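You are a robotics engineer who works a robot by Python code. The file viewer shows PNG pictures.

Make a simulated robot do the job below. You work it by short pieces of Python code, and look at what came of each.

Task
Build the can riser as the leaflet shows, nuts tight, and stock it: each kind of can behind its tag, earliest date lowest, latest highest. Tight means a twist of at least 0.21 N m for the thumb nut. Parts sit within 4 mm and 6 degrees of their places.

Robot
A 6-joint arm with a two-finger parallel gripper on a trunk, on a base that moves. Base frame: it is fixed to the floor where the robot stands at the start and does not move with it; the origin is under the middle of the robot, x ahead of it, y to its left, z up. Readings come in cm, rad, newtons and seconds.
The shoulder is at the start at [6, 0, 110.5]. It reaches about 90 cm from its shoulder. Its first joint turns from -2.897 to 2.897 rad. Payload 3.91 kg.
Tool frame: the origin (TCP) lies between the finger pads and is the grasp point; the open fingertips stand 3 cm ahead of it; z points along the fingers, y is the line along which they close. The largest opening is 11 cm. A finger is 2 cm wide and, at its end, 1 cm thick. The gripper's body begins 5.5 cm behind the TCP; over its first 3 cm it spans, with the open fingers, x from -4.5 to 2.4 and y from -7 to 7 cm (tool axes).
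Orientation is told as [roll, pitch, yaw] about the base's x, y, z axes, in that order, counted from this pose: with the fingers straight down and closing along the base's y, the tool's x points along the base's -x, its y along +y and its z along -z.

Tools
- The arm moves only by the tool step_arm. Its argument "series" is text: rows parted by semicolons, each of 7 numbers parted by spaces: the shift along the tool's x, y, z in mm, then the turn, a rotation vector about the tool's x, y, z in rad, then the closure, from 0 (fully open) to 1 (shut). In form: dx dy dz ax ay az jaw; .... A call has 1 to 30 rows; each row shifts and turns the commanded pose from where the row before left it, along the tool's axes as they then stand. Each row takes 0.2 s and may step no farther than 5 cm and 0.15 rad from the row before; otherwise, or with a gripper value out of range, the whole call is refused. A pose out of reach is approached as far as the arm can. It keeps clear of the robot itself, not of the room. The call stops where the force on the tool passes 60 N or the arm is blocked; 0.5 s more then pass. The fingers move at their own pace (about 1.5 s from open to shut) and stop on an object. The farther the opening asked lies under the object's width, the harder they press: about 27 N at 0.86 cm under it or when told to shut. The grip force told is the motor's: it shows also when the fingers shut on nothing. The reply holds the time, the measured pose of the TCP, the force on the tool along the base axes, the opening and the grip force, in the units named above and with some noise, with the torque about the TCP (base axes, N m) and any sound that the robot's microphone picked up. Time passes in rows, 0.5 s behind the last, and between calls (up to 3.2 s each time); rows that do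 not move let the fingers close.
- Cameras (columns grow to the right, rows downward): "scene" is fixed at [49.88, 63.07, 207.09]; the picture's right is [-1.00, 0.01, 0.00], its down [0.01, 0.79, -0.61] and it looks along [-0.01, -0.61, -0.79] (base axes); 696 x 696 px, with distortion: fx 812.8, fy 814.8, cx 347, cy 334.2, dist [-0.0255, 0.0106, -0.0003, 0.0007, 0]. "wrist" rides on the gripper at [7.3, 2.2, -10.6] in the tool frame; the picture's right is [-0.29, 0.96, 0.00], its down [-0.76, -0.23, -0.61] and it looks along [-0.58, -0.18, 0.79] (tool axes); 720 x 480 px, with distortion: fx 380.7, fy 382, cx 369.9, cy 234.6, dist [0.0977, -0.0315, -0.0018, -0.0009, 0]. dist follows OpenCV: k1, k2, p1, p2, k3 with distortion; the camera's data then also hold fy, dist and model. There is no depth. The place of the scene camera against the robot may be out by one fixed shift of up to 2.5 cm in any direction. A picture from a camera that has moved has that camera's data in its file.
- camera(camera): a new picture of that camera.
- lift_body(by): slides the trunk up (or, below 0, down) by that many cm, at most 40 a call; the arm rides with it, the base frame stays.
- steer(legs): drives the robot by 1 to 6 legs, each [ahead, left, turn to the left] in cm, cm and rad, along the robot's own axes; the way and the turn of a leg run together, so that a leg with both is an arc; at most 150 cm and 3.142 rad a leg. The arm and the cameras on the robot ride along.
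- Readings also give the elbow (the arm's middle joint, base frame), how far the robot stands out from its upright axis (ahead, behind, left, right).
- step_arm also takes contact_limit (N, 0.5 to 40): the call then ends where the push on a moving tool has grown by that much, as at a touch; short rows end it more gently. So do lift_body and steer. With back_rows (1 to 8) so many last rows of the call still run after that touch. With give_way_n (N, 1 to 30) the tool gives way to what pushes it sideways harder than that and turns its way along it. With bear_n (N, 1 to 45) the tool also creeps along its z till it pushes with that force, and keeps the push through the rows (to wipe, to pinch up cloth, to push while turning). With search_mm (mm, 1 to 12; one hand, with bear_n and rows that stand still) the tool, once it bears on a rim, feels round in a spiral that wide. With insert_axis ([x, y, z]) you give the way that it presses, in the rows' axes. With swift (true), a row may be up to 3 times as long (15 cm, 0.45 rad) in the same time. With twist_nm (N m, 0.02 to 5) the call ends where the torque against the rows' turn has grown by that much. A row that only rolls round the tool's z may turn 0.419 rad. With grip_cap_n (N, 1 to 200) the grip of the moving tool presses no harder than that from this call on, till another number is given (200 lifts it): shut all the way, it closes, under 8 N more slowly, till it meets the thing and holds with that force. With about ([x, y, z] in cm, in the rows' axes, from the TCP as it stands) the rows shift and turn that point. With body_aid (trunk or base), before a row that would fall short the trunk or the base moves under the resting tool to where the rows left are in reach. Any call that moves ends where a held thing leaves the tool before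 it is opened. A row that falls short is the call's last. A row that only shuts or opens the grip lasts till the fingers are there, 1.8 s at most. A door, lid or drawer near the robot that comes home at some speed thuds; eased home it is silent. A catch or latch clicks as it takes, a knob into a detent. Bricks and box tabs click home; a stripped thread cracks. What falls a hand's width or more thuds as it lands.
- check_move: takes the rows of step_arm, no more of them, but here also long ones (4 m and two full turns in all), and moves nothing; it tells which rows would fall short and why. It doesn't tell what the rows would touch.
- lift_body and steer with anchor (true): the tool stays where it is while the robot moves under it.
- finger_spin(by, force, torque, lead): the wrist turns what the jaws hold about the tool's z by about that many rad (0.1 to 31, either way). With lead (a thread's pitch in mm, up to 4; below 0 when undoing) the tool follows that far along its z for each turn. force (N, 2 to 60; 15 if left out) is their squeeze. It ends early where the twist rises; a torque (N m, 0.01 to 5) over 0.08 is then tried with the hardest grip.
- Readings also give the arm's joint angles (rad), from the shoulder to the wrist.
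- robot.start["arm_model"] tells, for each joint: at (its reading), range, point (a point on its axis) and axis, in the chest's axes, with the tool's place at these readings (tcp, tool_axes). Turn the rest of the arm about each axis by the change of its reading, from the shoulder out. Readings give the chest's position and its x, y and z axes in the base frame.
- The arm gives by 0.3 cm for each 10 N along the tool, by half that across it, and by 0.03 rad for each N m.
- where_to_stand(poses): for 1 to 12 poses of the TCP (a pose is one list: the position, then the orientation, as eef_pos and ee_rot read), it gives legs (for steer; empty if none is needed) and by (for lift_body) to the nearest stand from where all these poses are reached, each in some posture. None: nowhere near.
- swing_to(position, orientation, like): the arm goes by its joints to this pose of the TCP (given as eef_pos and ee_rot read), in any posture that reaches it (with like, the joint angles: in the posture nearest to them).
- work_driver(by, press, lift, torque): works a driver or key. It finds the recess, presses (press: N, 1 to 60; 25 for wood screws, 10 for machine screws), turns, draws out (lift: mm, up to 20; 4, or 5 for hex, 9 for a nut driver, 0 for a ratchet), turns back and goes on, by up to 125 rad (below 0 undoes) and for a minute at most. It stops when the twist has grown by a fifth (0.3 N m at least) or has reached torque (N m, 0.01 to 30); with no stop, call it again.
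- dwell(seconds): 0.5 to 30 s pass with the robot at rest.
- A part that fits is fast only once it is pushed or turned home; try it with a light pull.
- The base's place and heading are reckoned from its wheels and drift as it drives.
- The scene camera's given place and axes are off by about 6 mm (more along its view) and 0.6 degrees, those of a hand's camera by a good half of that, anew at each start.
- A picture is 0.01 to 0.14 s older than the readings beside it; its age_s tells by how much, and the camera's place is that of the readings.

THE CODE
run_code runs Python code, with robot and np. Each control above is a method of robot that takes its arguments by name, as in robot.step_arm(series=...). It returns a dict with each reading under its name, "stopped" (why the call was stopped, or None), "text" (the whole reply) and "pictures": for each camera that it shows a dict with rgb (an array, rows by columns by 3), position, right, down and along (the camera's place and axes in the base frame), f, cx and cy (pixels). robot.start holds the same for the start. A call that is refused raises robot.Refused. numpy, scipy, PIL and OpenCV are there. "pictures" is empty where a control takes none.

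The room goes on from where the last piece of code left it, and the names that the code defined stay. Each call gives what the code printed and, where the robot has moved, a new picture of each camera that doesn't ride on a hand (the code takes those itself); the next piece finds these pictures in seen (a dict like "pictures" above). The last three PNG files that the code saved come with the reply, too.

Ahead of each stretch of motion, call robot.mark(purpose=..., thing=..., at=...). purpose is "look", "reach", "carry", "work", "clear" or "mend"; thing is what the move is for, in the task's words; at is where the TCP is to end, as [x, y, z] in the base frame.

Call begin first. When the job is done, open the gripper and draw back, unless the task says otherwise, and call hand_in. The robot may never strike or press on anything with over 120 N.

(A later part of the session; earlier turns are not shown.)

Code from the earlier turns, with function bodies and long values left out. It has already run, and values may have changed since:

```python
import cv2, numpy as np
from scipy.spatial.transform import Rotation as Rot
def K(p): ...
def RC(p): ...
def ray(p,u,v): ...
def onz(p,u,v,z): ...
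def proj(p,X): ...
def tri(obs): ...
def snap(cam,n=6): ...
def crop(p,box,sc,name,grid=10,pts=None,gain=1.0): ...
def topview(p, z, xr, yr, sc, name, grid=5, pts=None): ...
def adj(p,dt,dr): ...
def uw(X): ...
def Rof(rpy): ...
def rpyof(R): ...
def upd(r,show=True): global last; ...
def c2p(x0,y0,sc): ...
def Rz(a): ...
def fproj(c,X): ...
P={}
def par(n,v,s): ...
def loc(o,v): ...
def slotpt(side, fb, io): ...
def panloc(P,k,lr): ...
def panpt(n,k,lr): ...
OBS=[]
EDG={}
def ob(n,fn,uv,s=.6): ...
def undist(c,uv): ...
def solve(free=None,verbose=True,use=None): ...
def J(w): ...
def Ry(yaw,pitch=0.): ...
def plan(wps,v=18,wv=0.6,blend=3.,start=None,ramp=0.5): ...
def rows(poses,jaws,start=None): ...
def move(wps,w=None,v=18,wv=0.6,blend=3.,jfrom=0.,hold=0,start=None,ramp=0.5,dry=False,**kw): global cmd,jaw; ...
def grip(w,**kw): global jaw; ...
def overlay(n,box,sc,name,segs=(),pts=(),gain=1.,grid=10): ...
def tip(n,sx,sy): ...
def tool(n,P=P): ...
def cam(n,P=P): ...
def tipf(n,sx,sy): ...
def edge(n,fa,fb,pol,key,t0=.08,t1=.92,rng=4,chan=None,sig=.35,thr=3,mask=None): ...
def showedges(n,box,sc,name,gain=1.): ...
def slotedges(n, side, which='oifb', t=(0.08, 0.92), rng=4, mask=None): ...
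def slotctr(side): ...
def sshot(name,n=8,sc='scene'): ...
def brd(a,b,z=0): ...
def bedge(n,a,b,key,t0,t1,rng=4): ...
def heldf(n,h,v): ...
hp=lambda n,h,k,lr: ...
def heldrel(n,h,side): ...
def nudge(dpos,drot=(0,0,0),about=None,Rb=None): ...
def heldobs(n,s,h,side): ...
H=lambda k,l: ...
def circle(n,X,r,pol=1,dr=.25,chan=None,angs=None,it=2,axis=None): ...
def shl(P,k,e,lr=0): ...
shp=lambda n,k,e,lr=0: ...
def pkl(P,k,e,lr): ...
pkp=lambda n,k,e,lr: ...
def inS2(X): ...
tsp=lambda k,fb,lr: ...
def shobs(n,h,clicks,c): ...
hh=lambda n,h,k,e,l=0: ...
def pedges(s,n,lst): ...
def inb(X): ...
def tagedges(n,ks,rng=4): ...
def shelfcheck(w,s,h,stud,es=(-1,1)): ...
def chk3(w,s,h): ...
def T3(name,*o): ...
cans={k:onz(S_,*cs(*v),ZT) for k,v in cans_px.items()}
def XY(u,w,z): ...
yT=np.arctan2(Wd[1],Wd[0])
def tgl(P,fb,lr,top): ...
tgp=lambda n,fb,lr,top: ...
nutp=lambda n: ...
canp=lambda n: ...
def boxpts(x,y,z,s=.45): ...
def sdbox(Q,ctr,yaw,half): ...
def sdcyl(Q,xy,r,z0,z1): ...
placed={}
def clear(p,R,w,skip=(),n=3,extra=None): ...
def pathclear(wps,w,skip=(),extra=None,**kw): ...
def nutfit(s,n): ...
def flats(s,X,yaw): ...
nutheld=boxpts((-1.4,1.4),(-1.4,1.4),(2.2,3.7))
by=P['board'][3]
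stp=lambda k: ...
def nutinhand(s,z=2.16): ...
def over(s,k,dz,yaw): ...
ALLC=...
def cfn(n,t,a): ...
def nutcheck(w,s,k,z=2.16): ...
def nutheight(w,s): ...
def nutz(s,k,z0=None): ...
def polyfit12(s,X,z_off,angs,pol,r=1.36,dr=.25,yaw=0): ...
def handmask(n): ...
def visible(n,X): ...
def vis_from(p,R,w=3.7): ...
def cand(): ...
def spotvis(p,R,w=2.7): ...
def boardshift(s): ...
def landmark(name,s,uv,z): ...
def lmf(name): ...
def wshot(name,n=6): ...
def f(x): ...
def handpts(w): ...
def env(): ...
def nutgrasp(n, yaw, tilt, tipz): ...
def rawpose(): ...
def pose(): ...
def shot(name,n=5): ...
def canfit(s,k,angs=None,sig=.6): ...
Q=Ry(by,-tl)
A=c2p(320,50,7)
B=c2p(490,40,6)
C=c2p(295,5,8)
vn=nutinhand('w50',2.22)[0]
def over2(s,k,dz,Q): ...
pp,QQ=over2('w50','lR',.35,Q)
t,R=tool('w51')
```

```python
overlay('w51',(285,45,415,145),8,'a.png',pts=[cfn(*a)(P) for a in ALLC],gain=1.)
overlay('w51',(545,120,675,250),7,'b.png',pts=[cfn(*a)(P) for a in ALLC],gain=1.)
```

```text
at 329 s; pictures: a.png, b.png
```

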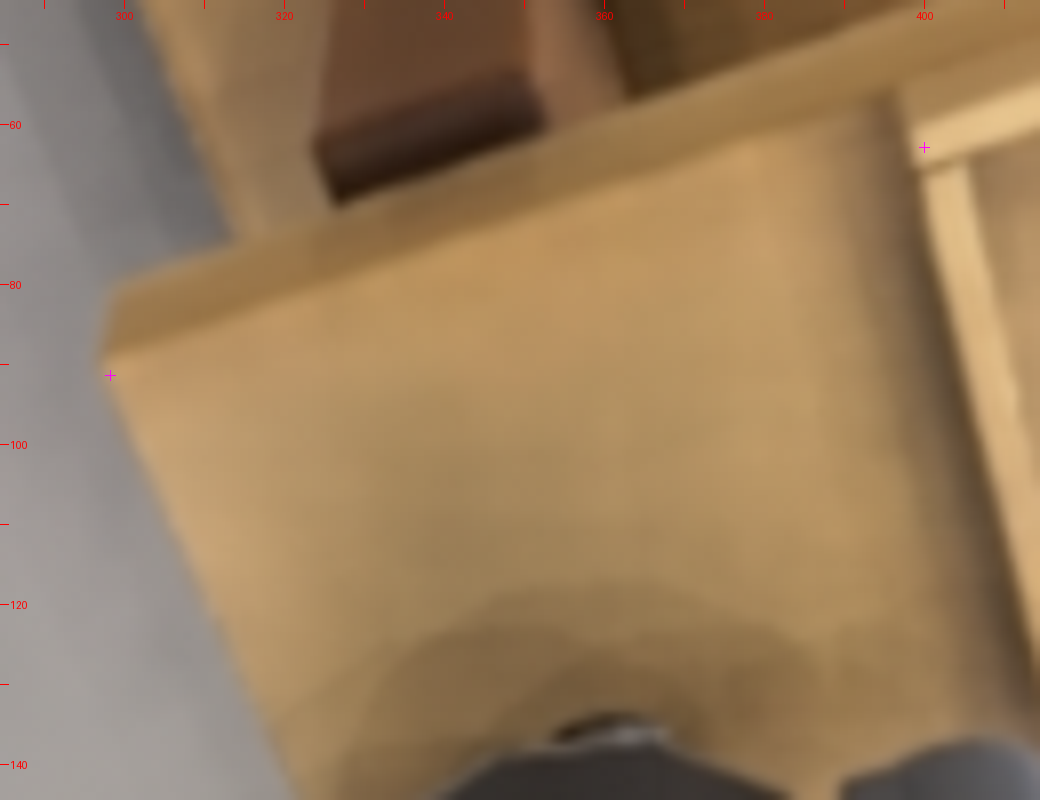

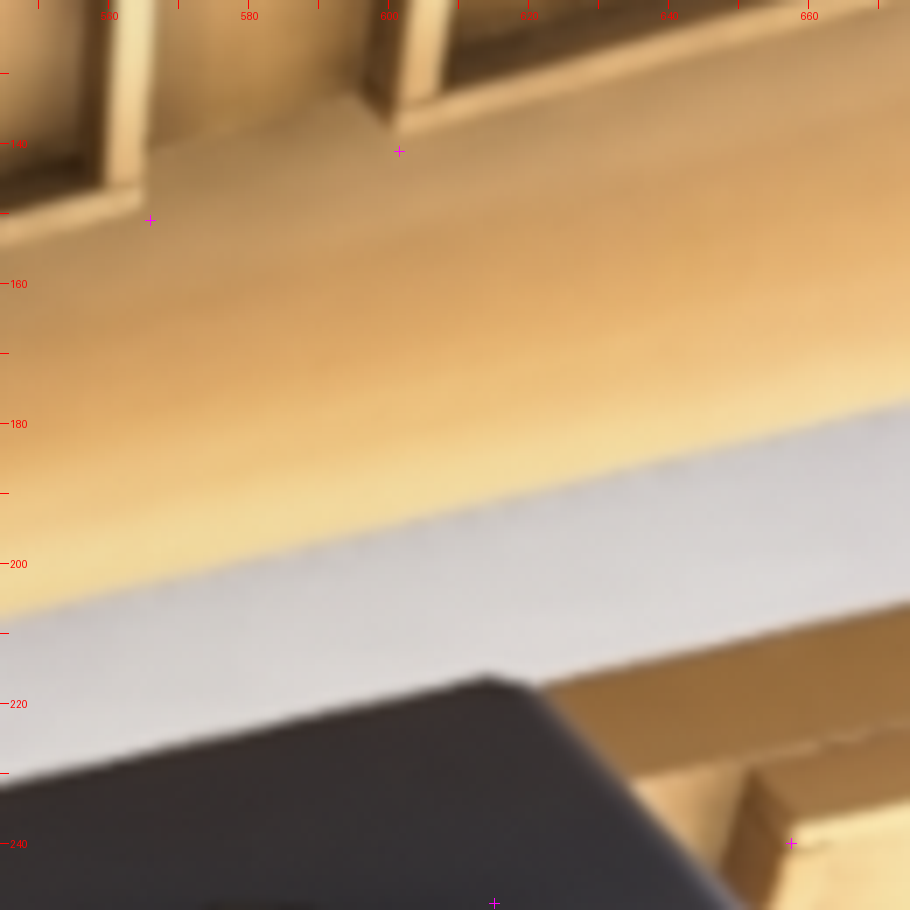

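```python
A=c2p(285,45,8);B=c2p(545,120,7)
ob('w51',shp('loS','c',1,-1),A(99,362),.6);ob('w51',pkp('loS',1,1,-1),A(907,133),.6)
ob('w51',pkp('loS',1,-1,1),B(145,206),.6);ob('w51',pkp('loS',0,1,1),B(395,136),.6);ob('w51',pkp('hiS',0,1,-1),B(790,825),.8)
solve(free=['n_w51'],use=['w51'])
t,R=tool('w51');print(nutinhand('w51',2.22))
d=stp('lR')(P)-(t+R@vn-[0,0,1.5]);print('stud minus underside',d,Rz(by).T@d, 'pose now',pose()[0],t)
```

```text
n_w51 [0.0797, -0.0146, 0.0249, 0.0005, -0.0003, -0.0022] +- [0.021 0.016 0.032 0.002 0.002 0.002]
{'w51': 0.27}
(array([ 0.052, -0.017,  2.214]), np.float64(0.35092843013812486), 0.014897747932772721)
stud minus underside [ 0.096  0.117 -0.304] [ 0.02   0.15  -0.304] pose now [ 39.667 -27.872  97.91 ] [ 39.746 -27.886  97.935]
at 329 s; pictures: none, as the robot has not moved
```

```python
robot.mark(purpose='carry',thing='thumb nut',at=[round(float(x),1) for x in t+[0.1,.1,-.9]])
move([nudge([0.02,.15,-.05]),nudge([0.02,.15,-1.1])],v=1.0,blend=.05,ramp=.2,contact_limit=4)
wshot('w52');sshot('s51')
overlay('w52',(285,45,415,245),5,'a.png',pts=[cfn(*a)(P) for a in ALLC],gain=1.)
overlay('w52',(545,120,675,250),7,'b.png',pts=[cfn(*a)(P) for a in ALLC],gain=1.)
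```

```text
t 330.4 pos [40.16, -27.85, 97.67] rot [0.0, -0.118, -0.552] F [-1.9, -0.8, -0.6] T [-0.03, 0.03, 0.02] w 2.71 g 26.7 stop stopped in row 5: the force on the tool changed by as much as was asked; the commanded pose now lies on the row's line, as far along as the tool got
  err [0.22 0.03 0.86] [-0.001  0.002 -0.   ] q [-0.126, 0.473, 0.0, 1.899, 0.009, 0.651, -0.044] trunk [-54.5, 4.5]
   ["joints allow a turn about the tool's z of: [2.967, -2.967]", "stopped in row 5: the force on the tool changed by as much as was asked; the commanded pose now lies on the row's line, as far along as the tool got"]
at 330 s; pictures: scene, a.png, b.png
```

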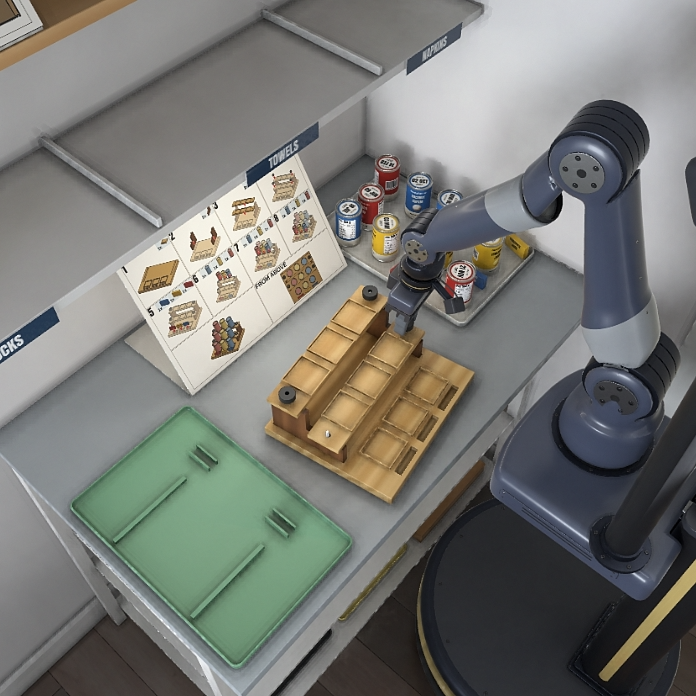

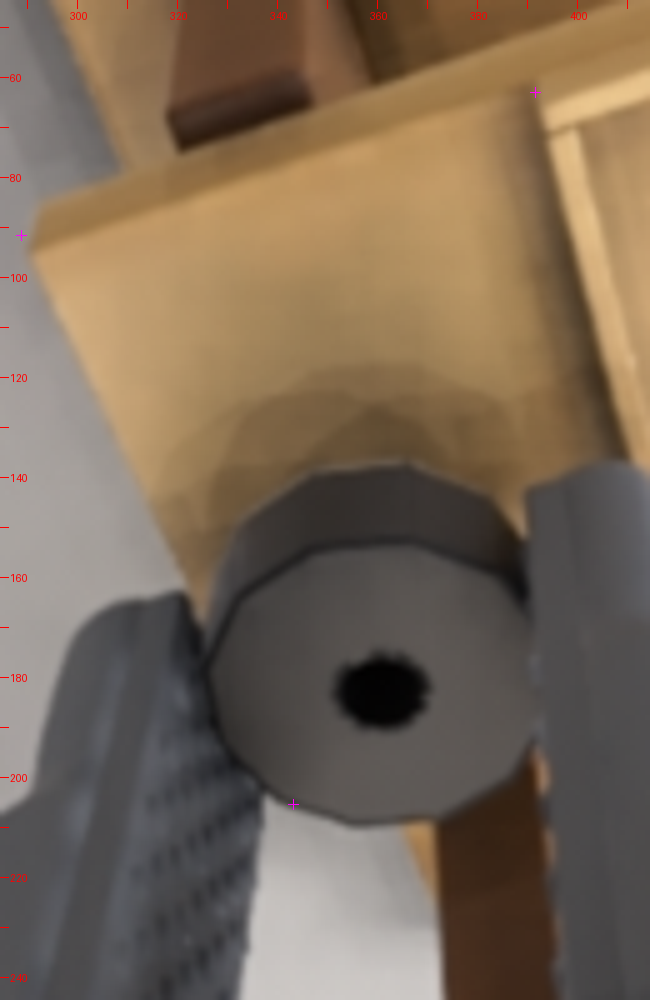

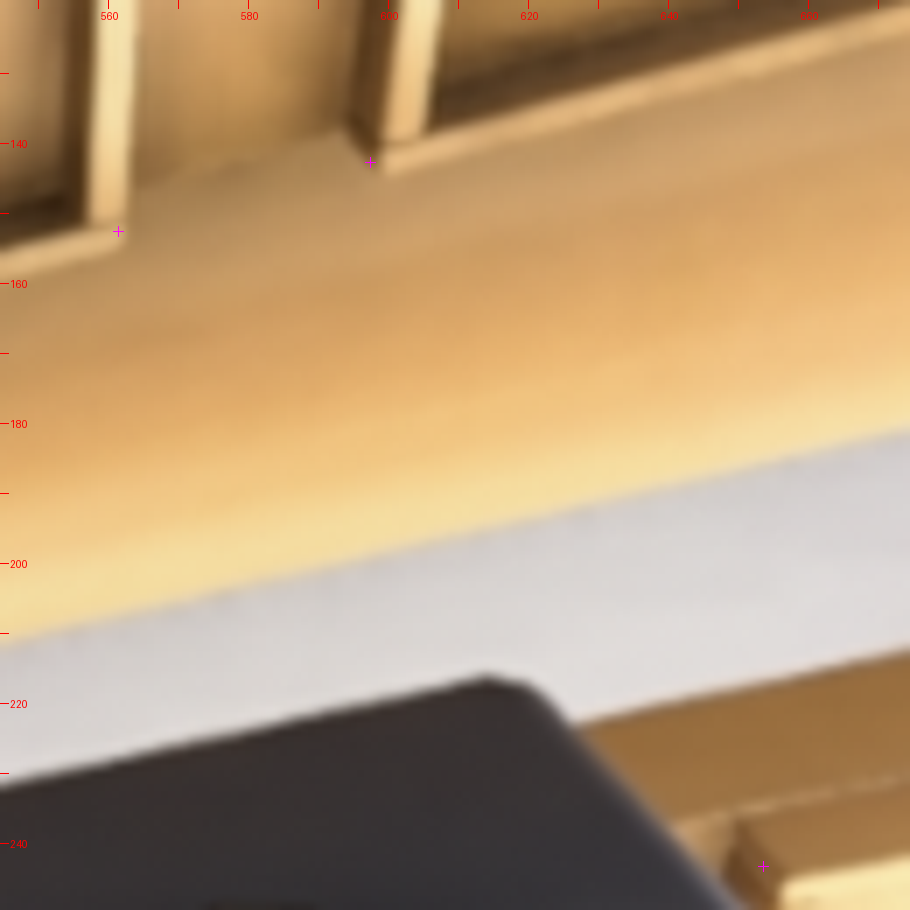

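```python
A=c2p(285,45,5);B=c2p(545,120,7)
ob('w52',shp('loS','c',1,-1),A(29,252),.6);ob('w52',pkp('loS',1,1,-1),A(541,112),.6)
ob('w52',pkp('loS',1,-1,1),B(126,248),.6);ob('w52',pkp('loS',0,1,1),B(380,178),.6);ob('w52',pkp('hiS',0,1,-1),B(780,882),.8)
solve(free=['n_w52'],use=['w52'])
t,R=tool('w52');print(nutinhand('w52',2.22))
d=stp('lR')(P)-(t+R@vn-[0,0,1.5]);print('stud minus underside',d,Rz(by).T@d, 'pose now',pose()[0],t)
```

```text
n_w52 [-0.099, 0.0306, -0.0776, 0.0007, -0.0002, -0.0017] +- [0.021 0.016 0.031 0.002 0.002 0.002]
{'w52': 0.32}
(array([ 0.053, -0.017,  2.214]), np.float64(0.35274174027742244), 0.014228849863070603)
stud minus underside [-0.041 -0.077  0.039] [ 0.006 -0.087  0.039] pose now [ 39.986 -27.721  97.67 ] [ 39.887 -27.691  97.592]
at 330 s; pictures: none, as the robot has not moved
```

```python
move([nudge([0.0,-.06,-.05]),nudge([0.0,-.07,-.8])],v=1.0,blend=.05,ramp=.2,contact_limit=5)
wshot('w53');sshot('s52')
overlay('w53',(275,45,415,245),5,'a.png',pts=[cfn(*a)(P) for a in ALLC],gain=1.)
overlay('w53',(545,130,675,260),7,'b.png',pts=[cfn(*a)(P) for a in ALLC],gain=1.)
```

```text
t 331.7 pos [39.88, -27.86, 97.0] rot [0.002, -0.121, -0.551] F [0.1, 0.3, 2.2] T [-0.01, 0.0, 0.0] w 2.71 g 26.4 stop None
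  err [-0.24  0.05  0.13] [ 0.    -0.004  0.001] q [-0.12, 0.487, 0.0, 1.906, 0.012, 0.628, -0.051] trunk [-54.5, 4.5]
   ["joints allow a turn about the tool's z of: [2.967, -2.967]"]
at 332 s; pictures: scene, a.png, b.png
```

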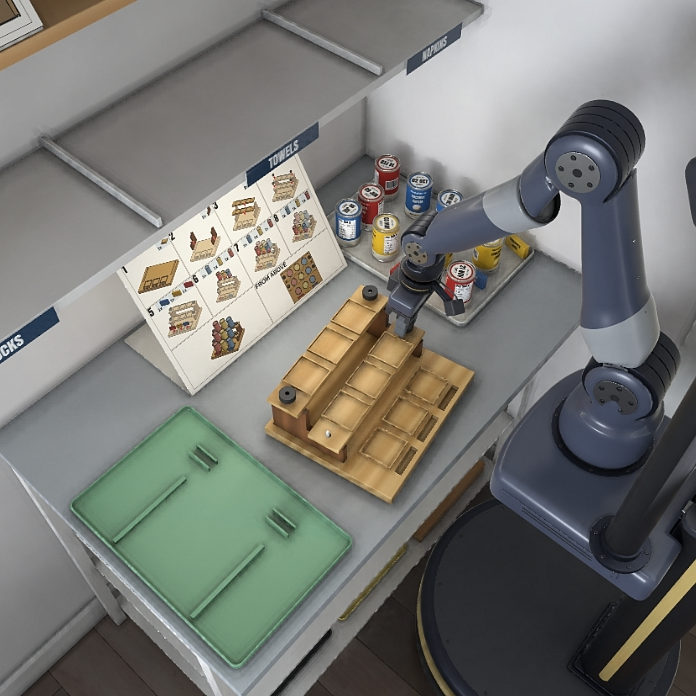

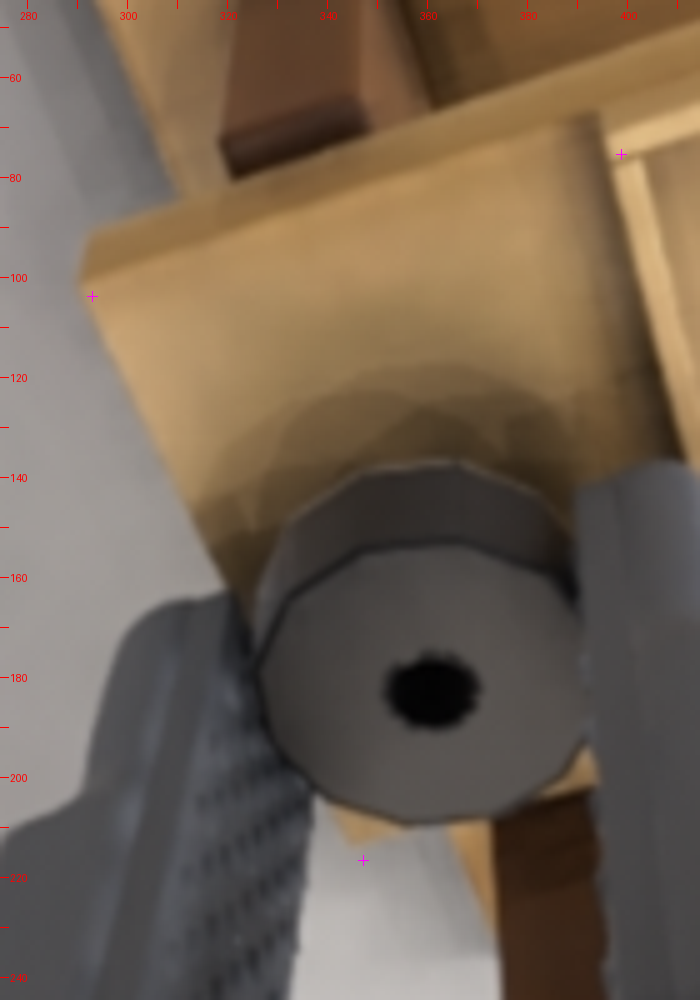

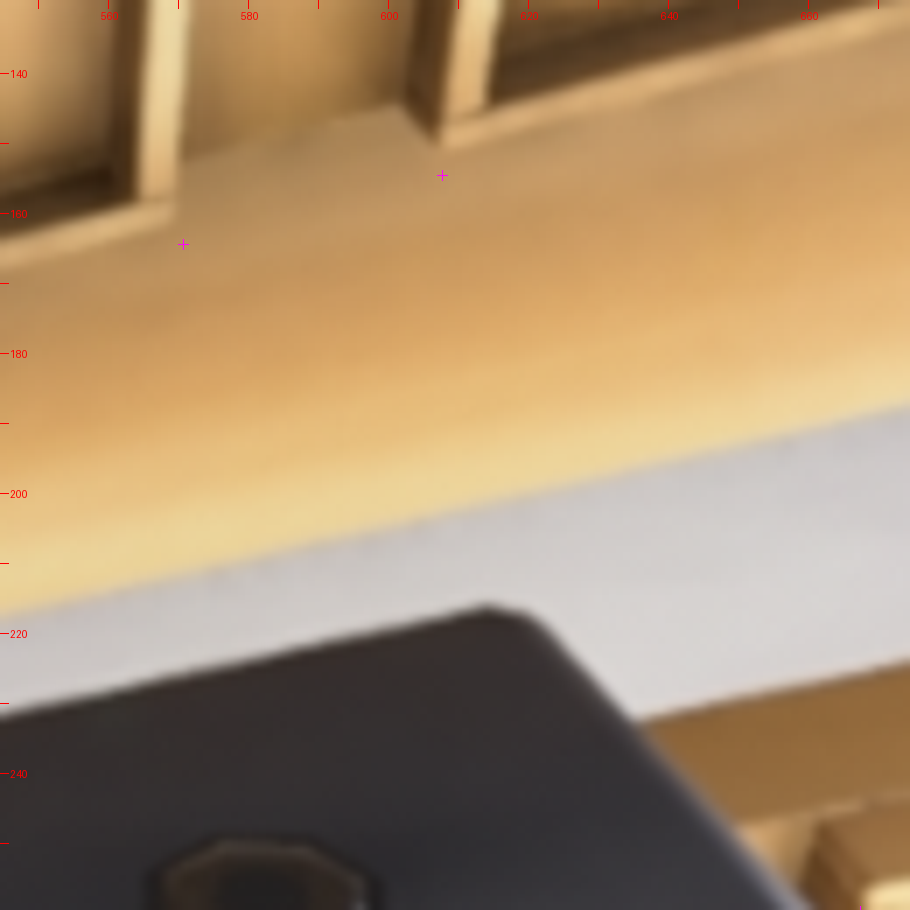

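```python
A=c2p(275,45,5);B=c2p(545,130,7)
ob('w53',shp('loS','c',1,-1),A(77,287),.6);ob('w53',pkp('loS',1,1,-1),A(605,140),.6)
ob('w53',pkp('loS',1,-1,1),B(173,219),.6);ob('w53',pkp('loS',0,1,1),B(440,150),.6);ob('w53',pkp('hiS',0,1,-1),B(864,888),.8);ob('w53',shp('loS','c',1,1),A(349,842),.8)
solve(free=['n_w53'],use=['w53'])
t,R=tool('w53');print(nutinhand('w53',2.22))
d=stp('lR')(P)-(t+R@vn-[0,0,1.5]);print('stud minus underside',d,Rz(by).T@d,'nut top over shelf',(t+R@vn)[2]-P['loS'][2])
ztop=(t+R@vn)[2]
for dz in (0,-.5):
  for ang in (0,45,60,75,90):
    pv=np.r_[stp('lR')(P)[:2],ztop+2.15+dz];print(dz,ang,clear(pv,Ry(by+np.radians(ang)),3.5,n=3),clear(pv,Ry(by+np.radians(ang)),4.25,n=1))
print(inb(loc(P['hiS'],[12.78,-3.02,0])),inb(stp('lR')(P)))
overlay('s52',(370,285,440,355),12,'b.png',gain=1.5)
```

```text
n_w53 [0.1469, -0.0251, -0.0005, 0.0004, -0.001, -0.0038] +- [0.02  0.016 0.03  0.002 0.002 0.002]
{'w53': 0.79}
(array([ 0.056, -0.013,  2.213]), np.float64(0.35788405198168527), 0.019565271300123043)
stud minus underside [-0.016 -0.01   0.631] [-0.009 -0.017  0.631] nut top over shelf 1.9937967639444167
0 0 [(0.54, 'tip', 'low'), (1.04, 'tip', 'low2'), (2.99, 'tip', 'riser-1')] [(0.54, 'tip', 'low')]
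0 45 [(0.54, 'tip', 'low'), (1.04, 'tip', 'low2'), (1.26, 'tip', 'riser-1')] [(0.54, 'tip', 'low')]
0 60 [(0.49, 'finger', 'riser-1'), (0.54, 'tip', 'low'), (0.75, 'tip', 'riser-1')] [(0.47, 'finger', 'riser-1')]
0 75 [(0.36, 'finger', 'riser-1'), (0.71, 'tip', 'riser-1'), (0.85, 'tip', 'low')] [(0.24, 'finger', 'riser-1')]
0 90 [(0.48, 'finger', 'riser-1'), (0.87, 'tip', 'riser-1'), (1.04, 'tip', 'low2')] [(0.24, 'finger', 'riser-1')]
-0.5 0 [(0.04, 'tip', 'low'), (0.54, 'tip', 'low2'), (2.89, 'finger', 'low')] [(0.04, 'tip', 'low')]
-0.5 45 [(0.04, 'tip', 'low'), (0.54, 'tip', 'low2'), (1.25, 'finger', 'riser-1')] [(0.04, 'tip', 'low')]
-0.5 60 [(0.07, 'tip', 'low'), (0.42, 'finger', 'riser-1'), (0.54, 'tip', 'low2')] [(0.04, 'tip', 'low')]
-0.5 75 [(0.27, 'finger', 'riser-1'), (0.54, 'tip', 'low2'), (0.66, 'tip', 'low')] [(-0.09, 'finger', 'riser-1')]
-0.5 90 [(0.42, 'finger', 'riser-1'), (0.54, 'tip', 'low2'), (0.87, 'tip', 'riser-1')] [(0.04, 'finger', 'riser-1')]
[  0.856 -12.651   9.324] [ -3.715 -12.778   5.969]
at 332 s; pictures: b.png
```

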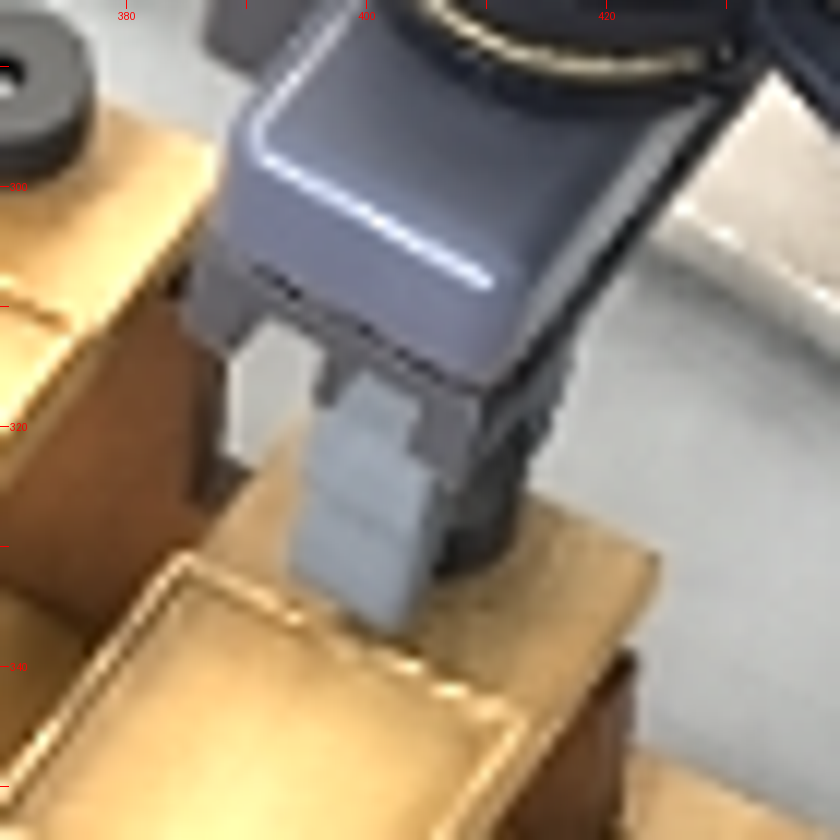

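```python
pv=np.r_[stp('lR')(P)[:2],ztop+.05+2.25]
robot.mark(purpose='work',thing='thumb nut',at=[round(float(x),1) for x in pv])
grip(3.5)
n=np.array([.05,.0,0])
move([(pv-n,Ry(by))],v=3,wv=.3,ramp=.2)
wshot('w54');sshot('s53')
overlay('w54',(275,5,475,245),4,'a.png',pts=[cfn(*a)(P) for a in ALLC]+[np.r_[stp('lR')(P)[:2],ztop]],gain=1.)
overlay('w54',(535,90,665,240),6,'b.png',pts=[cfn(*a)(P) for a in ALLC],gain=1.)
for a in ALLC:
    uv=fproj(cam('w54'),cfn(*a)(P))[0]
    if 0<uv[0]<720 and 0<uv[1]<260: print(a,uv.round(1))
```

```text
t 332.3 pos [39.83, -27.97, 96.8] rot [0.003, -0.119, -0.551] F [-0.2, -0.8, -0.5] T [0.01, -0.01, 0.01] w 3.48 g 0.0 stop None
t 333.2 pos [40.33, -28.03, 97.14] rot [-0.009, -0.004, -0.558] F [0.4, 0.5, 0.1] T [0.02, 0.01, 0.01] w 3.48 g 0.0 stop None
  err [ 0.2  -0.01  0.04] [-0.01   0.001 -0.003] q [-0.134, 0.532, 0.0, 1.815, -0.01, 0.791, -0.012] trunk [-54.5, 4.5]
   ["joints allow a turn about the tool's z of: [2.967, -2.967]"]
('hiS', 'p', (0, 1, -1)) [677.9 258.3]
('loS', 'p', (0, 1, 1)) [611.  156.5]
('loS', 'p', (1, 1, 1)) [430.6 203.7]
('loS', 'p', (1, 1, -1)) [395.6  70.3]
('loS', 'p', (1, -1, 1)) [573.  166.5]
('loS', 'p', (1, -1, -1)) [576.3   5.1]
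('hiS', 'c', (-1, -1)) [503.9 211.4]
('loS', 'c', (1, 1)) [347.  219.9]
('loS', 'c', (1, -1)) [293.7 100.1]
at 333 s; pictures: scene, a.png, b.png
```

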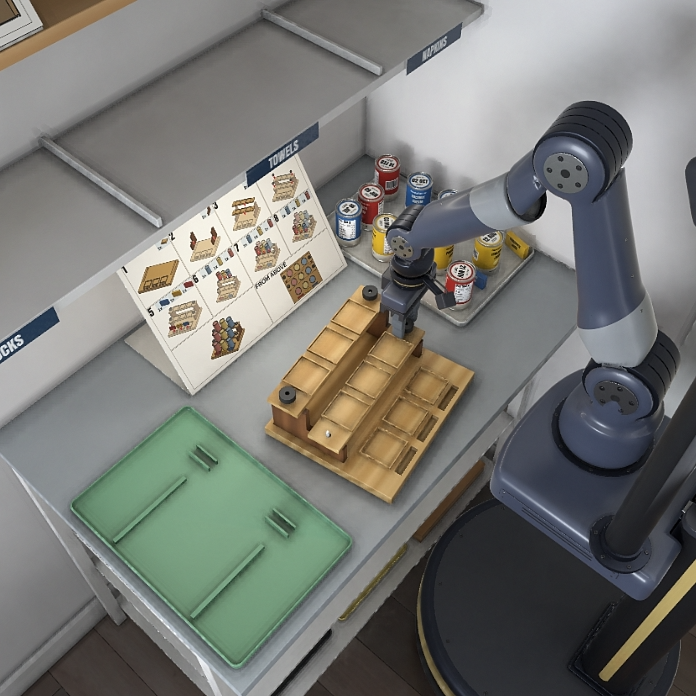

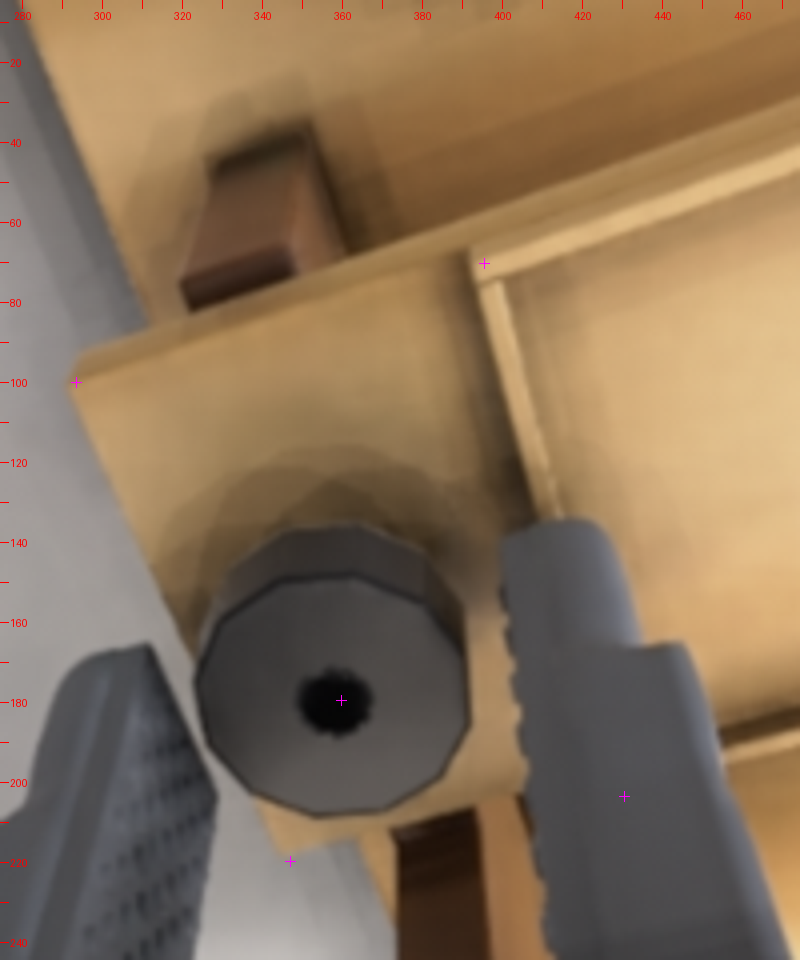

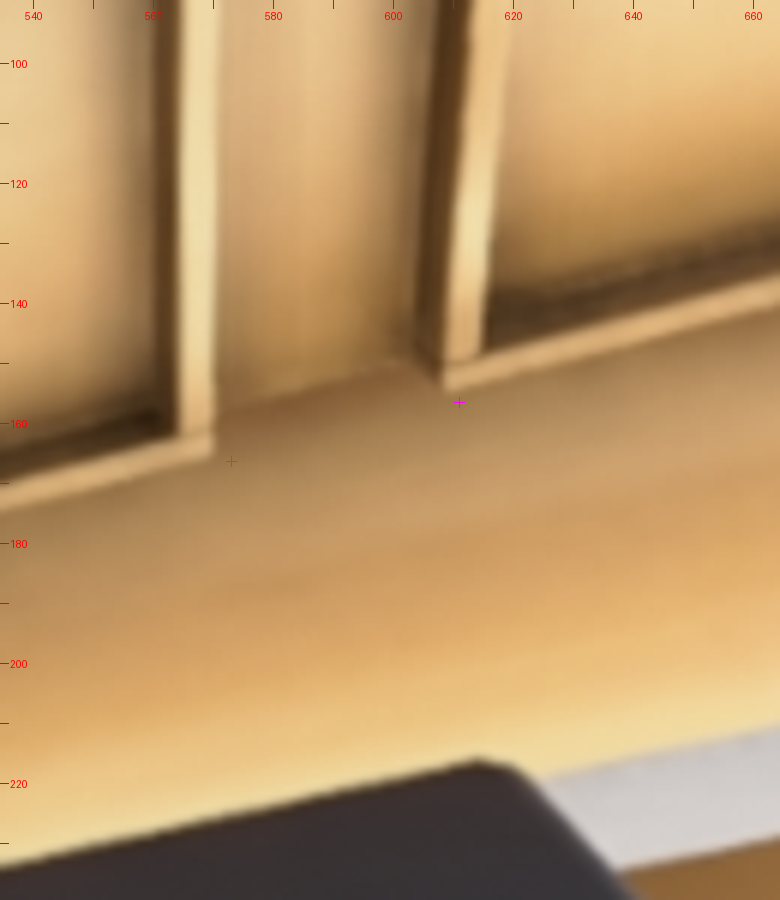

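```python
A=c2p(275,5,4);B=c2p(535,90,6)
ob('w54',shp('loS','c',1,-1),A(68,386),.6);ob('w54',pkp('loS',1,1,-1),A(471,263),.6)
ob('w54',pkp('loS',1,-1,1),B(215,457),.6);ob('w54',pkp('loS',0,1,1),B(441,393),.6);ob('w54',shp('loS','c',1,1),A(284,853),.8)
solve(free=['n_w54'],use=['w54'])
t,R=tool('w54')
print(nutz('w54','lR'))
print('tool minus stud',Rz(by).T@(t-stp('lR')(P)), 'tip axis point',Rz(by).T@(t+R@[0,0,2.6]-stp('lR')(P)))
for z in(2.2,2.3,2.4,2.5):print(nutinhand('w54',z))
```

```text
n_w54 [0.0566, 0.0734, 0.068, -0.0001, -0.0005, -0.0027] +- [0.019 0.016 0.035 0.002 0.002 0.002]
{'w54': 0.63}
(np.float64(2.071), array([0.03, 0.02]))
tool minus stud [0.142 0.159 3.281] tip axis point [0.154 0.136 0.682]
(array([ 0.213, -0.076,  2.2  ]), np.float64(0.35781260734512793), 0.015776413917737542)
(array([ 0.159, -0.095,  2.3  ]), np.float64(0.3598646210149796), 0.014975492719141024)
(array([ 0.106, -0.117,  2.401]), np.float64(0.36241273057309775), 0.015898603460387135)
(array([ 0.053, -0.137,  2.501]), np.float64(0.36582432068096093), 0.014975468701754676)
at 333 s; pictures: none, as the robot has not moved
```

```python
move([nudge([-.14,-.11,-.06])],v=1.5,ramp=.2)
wshot('w55')
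print([nutinhand('w55',z)[0] for z in (2.2,2.3)])
```

```text
t 333.9 pos [40.06, -27.98, 97.06] rot [-0.009, -0.006, -0.558] F [0.3, 0.1, -0.6] T [0.01, -0.05, -0.05] w 3.48 g 0.0 stop None
  err [-0.09  0.07 -0.02] [-0.001 -0.002  0.   ] q [-0.131, 0.531, 0.0, 1.824, -0.012, 0.782, -0.016] trunk [-54.5, 4.5]
   ["joints allow a turn about the tool's z of: [2.967, -2.967]"]
[array([ 0.068, -0.071,  2.2  ]), array([ 0.014, -0.09 ,  2.301])]
at 334 s; pictures: scene
```

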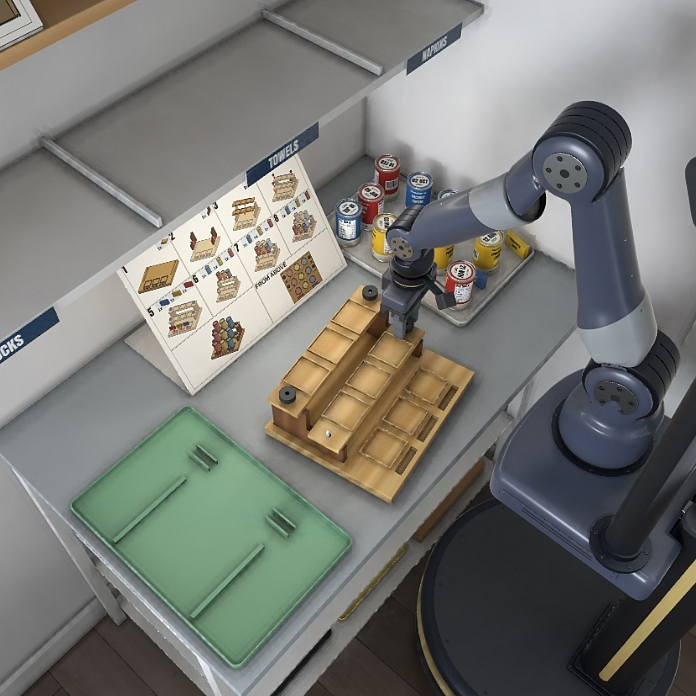

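```python
robot.mark(purpose='work',thing='thumb nut',at=[round(float(x),1) for x in pv-[0,0,.4]])
r=robot.finger_spin(by=31,force=15,torque=0.27,lead=0.9);upd(r);jaw=J(r['grip_width']);print(r['text'])
sshot('s54');wshot('w56')
overlay('s54',(360,275,450,365),10,'b.png',gain=1.5)
crop(cam('w56'),(0,0,720,480),1,'a.png',grid=0)
```

```text
t 403.4 pos [39.97, -27.96, 97.0] rot [0.004, -0.004, 3.099] F [-0.3, -0.7, 0.7] T [-0.05, -0.01, 0.0] w 4.3 g 0.0 stop None
time: 403.4
eef_pos: [39.97, -27.96, 97.0]
ee_rot: [0.004, -0.004, 3.099]
ft_force: [-0.3, -0.7, 0.7]
mean force: [-0.08, -0.12, -0.41]
ft_torque: [-0.05, -0.01, 0.0]
grip_width: 4.3
grasp_force: 0.0
joint angles: [-0.129, 0.534, 0.0, 1.82, -0.007, 0.787, 2.606]
elbow: [21.93, -15.91, 143.64]
trunk travel left (down, up): [-54.5, 4.5]
robot x, y, heading: [4.37, -3.07, -0.711]
stands out: [52.9, 29.6, 29.6, 29.6]
chest position: [4.05, -3.25, 110.33]
chest axes: [[0.7569, -0.6535, -0.0006], [0.6535, 0.7569, -0.0006], [0.0008, 0.0, 1.0]]
fingers rolled: 21.468
strokes: 8
at 403 s; pictures: scene, b.png, a.png
```

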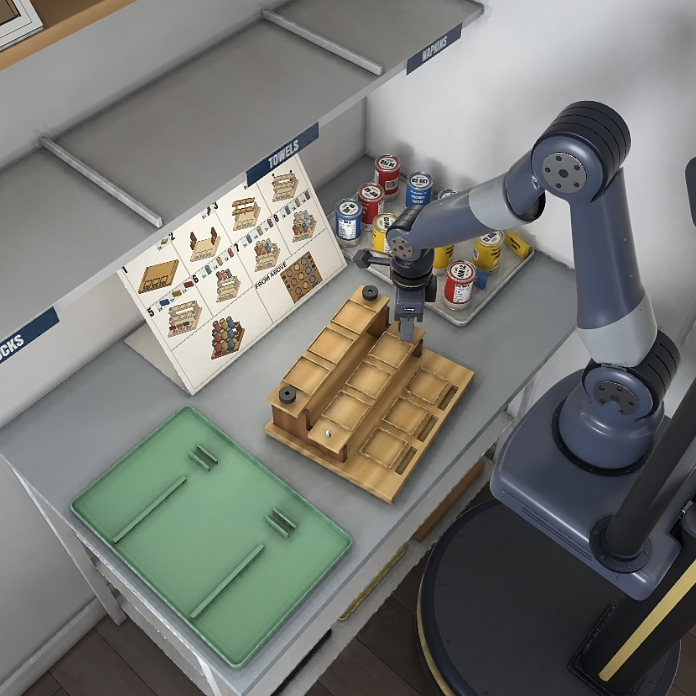

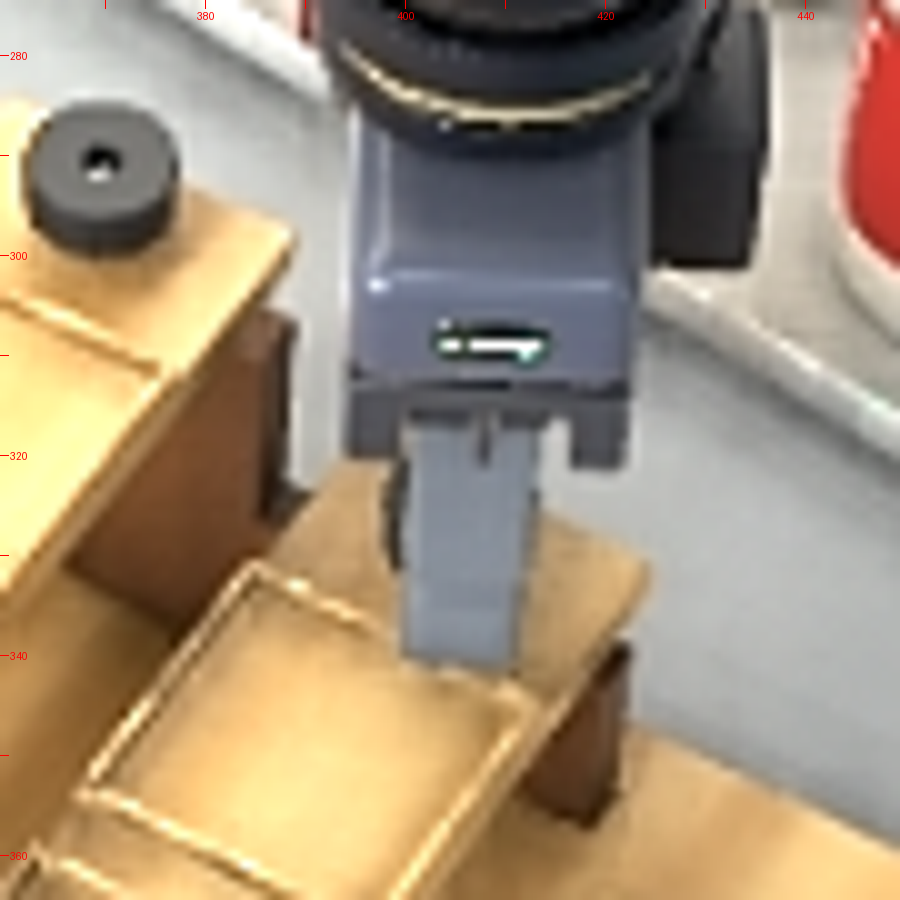

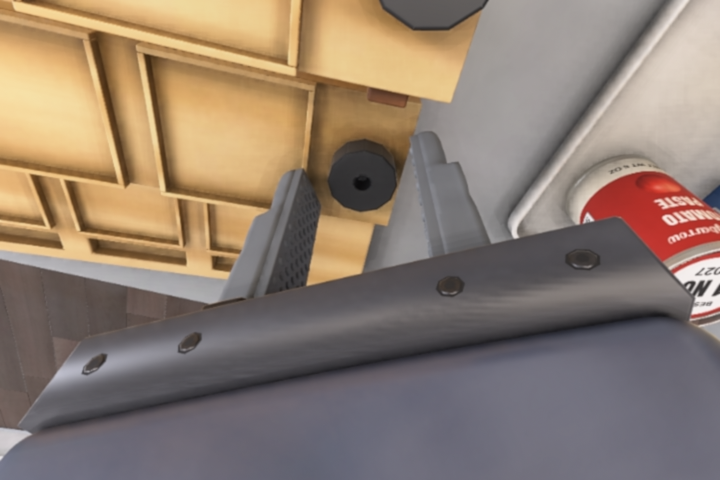

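```python
print([nutinhand('w56',z) for z in (2.2,2.3,2.4)]);print(nutz('w56','lR',.6))
r=robot.finger_spin(by=12,force=15,torque=0.27,lead=0.9);upd(r);jaw=J(r['grip_width']);print(r['text'])
sshot('s55');wshot('w57')
t,R=tool('w57')
overlay('w57',(100,0,620,280),2,'a.png',pts=[cfn(*a)(P) for a in ALLC],gain=1.)
print(nutz('w57','lR',.5))
```

```text
[(array([0.073, 0.012, 2.2  ]), np.float64(0.3332155445339499), 0.03689718857029101), (array([ 0.018, -0.007,  2.3  ]), np.float64(0.3359495684914351), 0.0367600869658837), (array([-0.037, -0.027,  2.4  ]), np.float64(0.33858596486124887), 0.03684149780637858)]
(np.float64(2.263), array([-0.01, -0.03]))
t 435.5 pos [40.09, -27.87, 96.9] rot [-0.011, -0.002, -0.612] F [-0.7, -0.4, 0.1] T [0.01, -0.02, 0.0] w 4.17 g 0.0 stop the twist at the wrist rose to the torque asked for
time: 435.5
eef_pos: [40.09, -27.87, 96.9]
ee_rot: [-0.011, -0.002, -0.612]
ft_force: [-0.7, -0.4, 0.1]
mean force: [0.17, 0.07, 0.36]
ft_torque: [0.01, -0.02, 0.0]
grip_width: 4.17
grasp_force: 0.0
joint angles: [-0.133, 0.536, 0.0, 1.824, -0.014, 0.782, 0.042]
elbow: [22.17, -15.9, 143.38]
trunk travel left (down, up): [-54.5, 4.5]
robot x, y, heading: [4.36, -3.07, -0.711]
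stands out: [48.4, 29.6, 29.6, 29.6]
chest position: [4.05, -3.25, 110.33]
chest axes: [[0.7569, -0.6535, -0.0006], [0.6535, 0.7569, -0.0006], [0.0008, 0.0, 1.0]]
fingers rolled: 4.328
strokes: 4
stopped: the twist at the wrist rose to the torque asked for
(np.float64(1.493), array([-0.04, -0.03]))
at 436 s; pictures: scene, a.png
```

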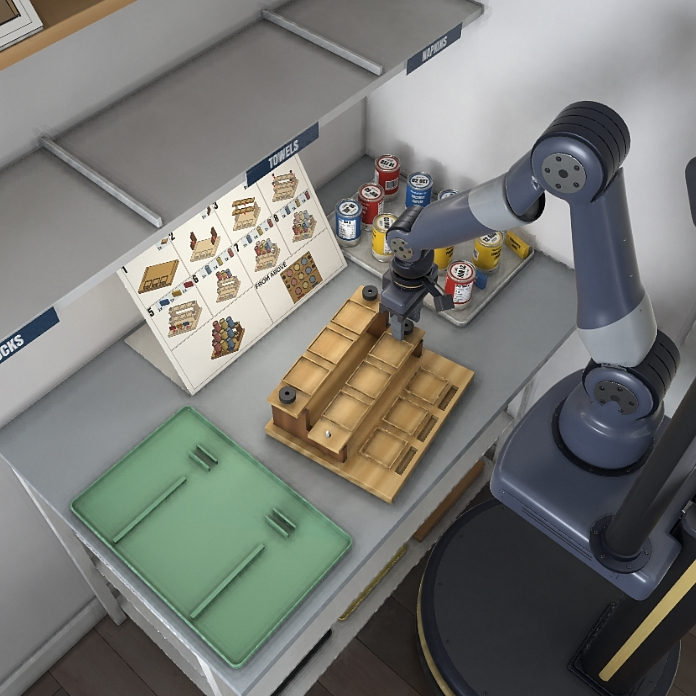

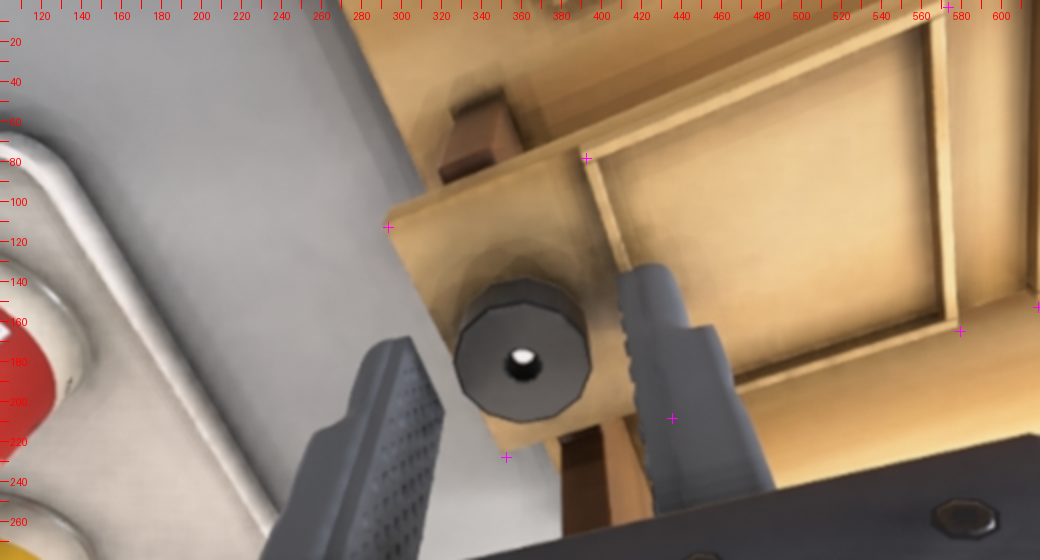

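```python
placed['nut_lR']=lambda Q:sdcyl(Q,stp('lR')(P),1.4,P['loS'][2],P['loS'][2]+1.65)
for tilt in (3,4,5,6,7):
  for dy in (-10,0,10):
    p3,R3=nutgrasp('n3',yT-np.pi/2+np.radians(dy),np.radians(tilt),87.0)
    print(tilt,dy,clear(p3,R3,3.5,skip=('n3',),n=4))
```

```text
3 -10 [(0.07, 'body', 'wall'), (0.4, 'wrist', 'wall'), (0.59, 'body', 'B_mar'), (0.59, 'body', 'Y_aug')]
3 0 [(0.39, 'body', 'wall'), (0.4, 'wrist', 'wall'), (0.59, 'body', 'B_mar'), (0.77, 'finger', 'B_mar')]
3 10 [(0.07, 'body', 'wall'), (0.4, 'wrist', 'wall'), (0.59, 'body', 'B_mar'), (1.0, 'finger', 'B_mar')]
4 -10 [(0.22, 'body', 'wall'), (0.54, 'body', 'B_mar'), (0.54, 'body', 'Y_aug'), (0.71, 'finger', 'B_mar')]
4 0 [(0.54, 'body', 'B_mar'), (0.54, 'body', 'wall'), (0.74, 'finger', 'B_mar'), (0.78, 'wrist', 'wall')]
4 10 [(0.22, 'body', 'wall'), (0.54, 'body', 'B_mar'), (0.78, 'wrist', 'wall'), (0.99, 'finger', 'B_mar')]
5 -10 [(0.36, 'body', 'wall'), (0.49, 'body', 'B_mar'), (0.49, 'body', 'Y_aug'), (0.64, 'finger', 'B_mar')]
5 0 [(0.49, 'body', 'B_mar'), (0.67, 'body', 'Y_aug'), (0.68, 'body', 'wall'), (0.71, 'finger', 'B_mar')]
5 10 [(0.36, 'body', 'wall'), (0.49, 'body', 'B_mar'), (0.99, 'finger', 'B_mar'), (1.15, 'wrist', 'wall')]
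6 -10 [(0.43, 'body', 'B_mar'), (0.43, 'body', 'Y_aug'), (0.51, 'body', 'wall'), (0.57, 'finger', 'B_mar')]
6 0 [(0.43, 'body', 'B_mar'), (0.54, 'body', 'Y_aug'), (0.69, 'finger', 'B_mar'), (0.83, 'body', 'wall')]
6 10 [(0.43, 'body', 'B_mar'), (0.51, 'body', 'wall'), (1.0, 'finger', 'B_mar'), (1.22, 'body', 'Y_aug')]
7 -10 [(0.38, 'body', 'B_mar'), (0.38, 'body', 'Y_aug'), (0.5, 'finger', 'B_mar'), (0.66, 'body', 'wall')]
7 0 [(0.38, 'body', 'B_mar'), (0.42, 'body', 'Y_aug'), (0.67, 'finger', 'B_mar'), (0.98, 'body', 'wall')]
7 10 [(0.38, 'body', 'B_mar'), (0.66, 'body', 'wall'), (0.99, 'finger', 'B_mar'), (1.07, 'body', 'Y_aug')]
at 436 s; pictures: none, as the robot has not moved
```

```python
p3,R3=nutgrasp('n3',yT-np.pi/2+np.radians(3),np.radians(5.5),87.0)
t,R=pose()
mid=XY(-14,51,102.5)
wps=[(t+[0,0,4.5],R),(mid,Ry(yT-.85,-.05)),(p3+XY(.3,0,10.5),R3),(p3+[0,0,3],R3)]
print(pathclear(wps,3.7,v=16,wv=.9,blend=2.5),pathclear(wps,4.2,v=16,wv=.9,blend=2.5))
move(wps,v=16,wv=.9,blend=2.5,dry=True)
print(robot.start['arm_model'].keys() if isinstance(robot.start['arm_model'],dict) else robot.start['arm_model'])
```

```text
[(0.42, 'tip', 'p_nut_lR'), (0.65, 'body', 'wall'), (0.97, 'finger', 'B_mar'), (1.05, 'tip', 'low')] [(0.65, 'body', 'wall'), (0.67, 'tip', 'p_nut_lR'), (0.72, 'finger', 'B_mar'), (1.05, 'tip', 'low')]
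18 rows every row is in reach
dict_keys(['at', 'range', 'point', 'axis', 'slides', 'tcp', 'tool_axes'])
at 436 s; pictures: scene
```

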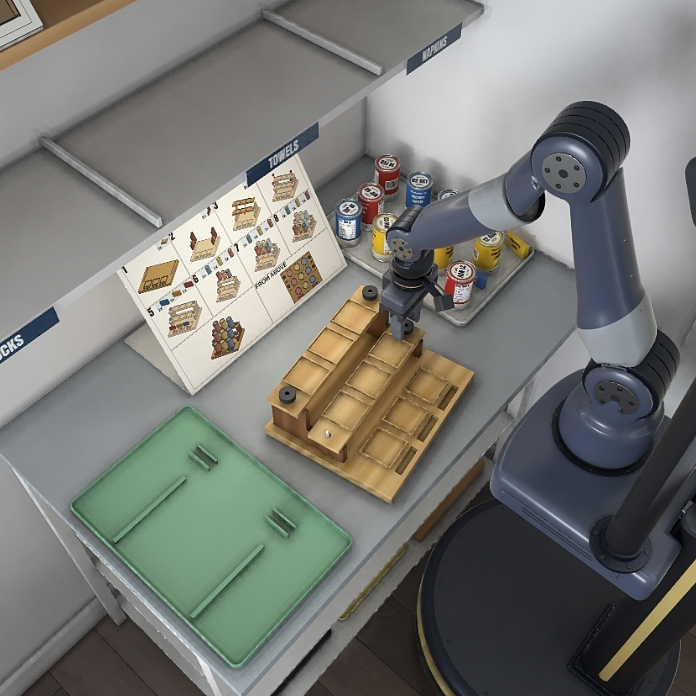

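```python
wps=[(t+[0,0,4.5],R),(mid,Ry(yT-.95,-.06)),(p3+XY(1.2,0,11),R3),(p3+XY(.2,0,6),R3),(p3+[0,0,3.2],R3)]
print(pathclear(wps,3.7,v=14,wv=.9,blend=2.5,ramp=.9))
robot.mark(purpose='reach',thing='thumb nut',at=[round(float(x),1) for x in p3])
move(wps,w=3.7,jfrom=.3,v=14,wv=.9,blend=2.5,ramp=.9)
wshot('w58');sshot('s56')
overlay('w58',(0,0,720,480),1,'a.png',pts=[nutp('n3')(P)]+[canp(k)(P) for k in cans],gain=1.2,grid=20)
overlay('w58',(280,80,440,220),6,'b.png',pts=[nutp('n3')(P)],gain=1.4)
```

```text
[(0.41, 'tip', 'p_nut_lR'), (0.65, 'body', 'wall'), (0.77, 'tip', 'low'), (0.98, 'finger', 'B_mar')]
Traceback (most recent call last):
  File "code114", line 4, in <module>
    move(wps,w=3.7,jfrom=.3,v=14,wv=.9,blend=2.5,ramp=.9)
    ~~~~^^^^^^^^^^^^^^^^^^^^^^^^^^^^^^^^^^^^^^^^^^^^^^^^^
  File "code10", line 40, in move
    r=robot.step_arm(series=';'.join(rs),**kw);jaw=j1;cmd=ps[-1];upd(r)
Refused: row 5 steps farther than a row can; nothing moved
at 436 s; pictures: scene
```

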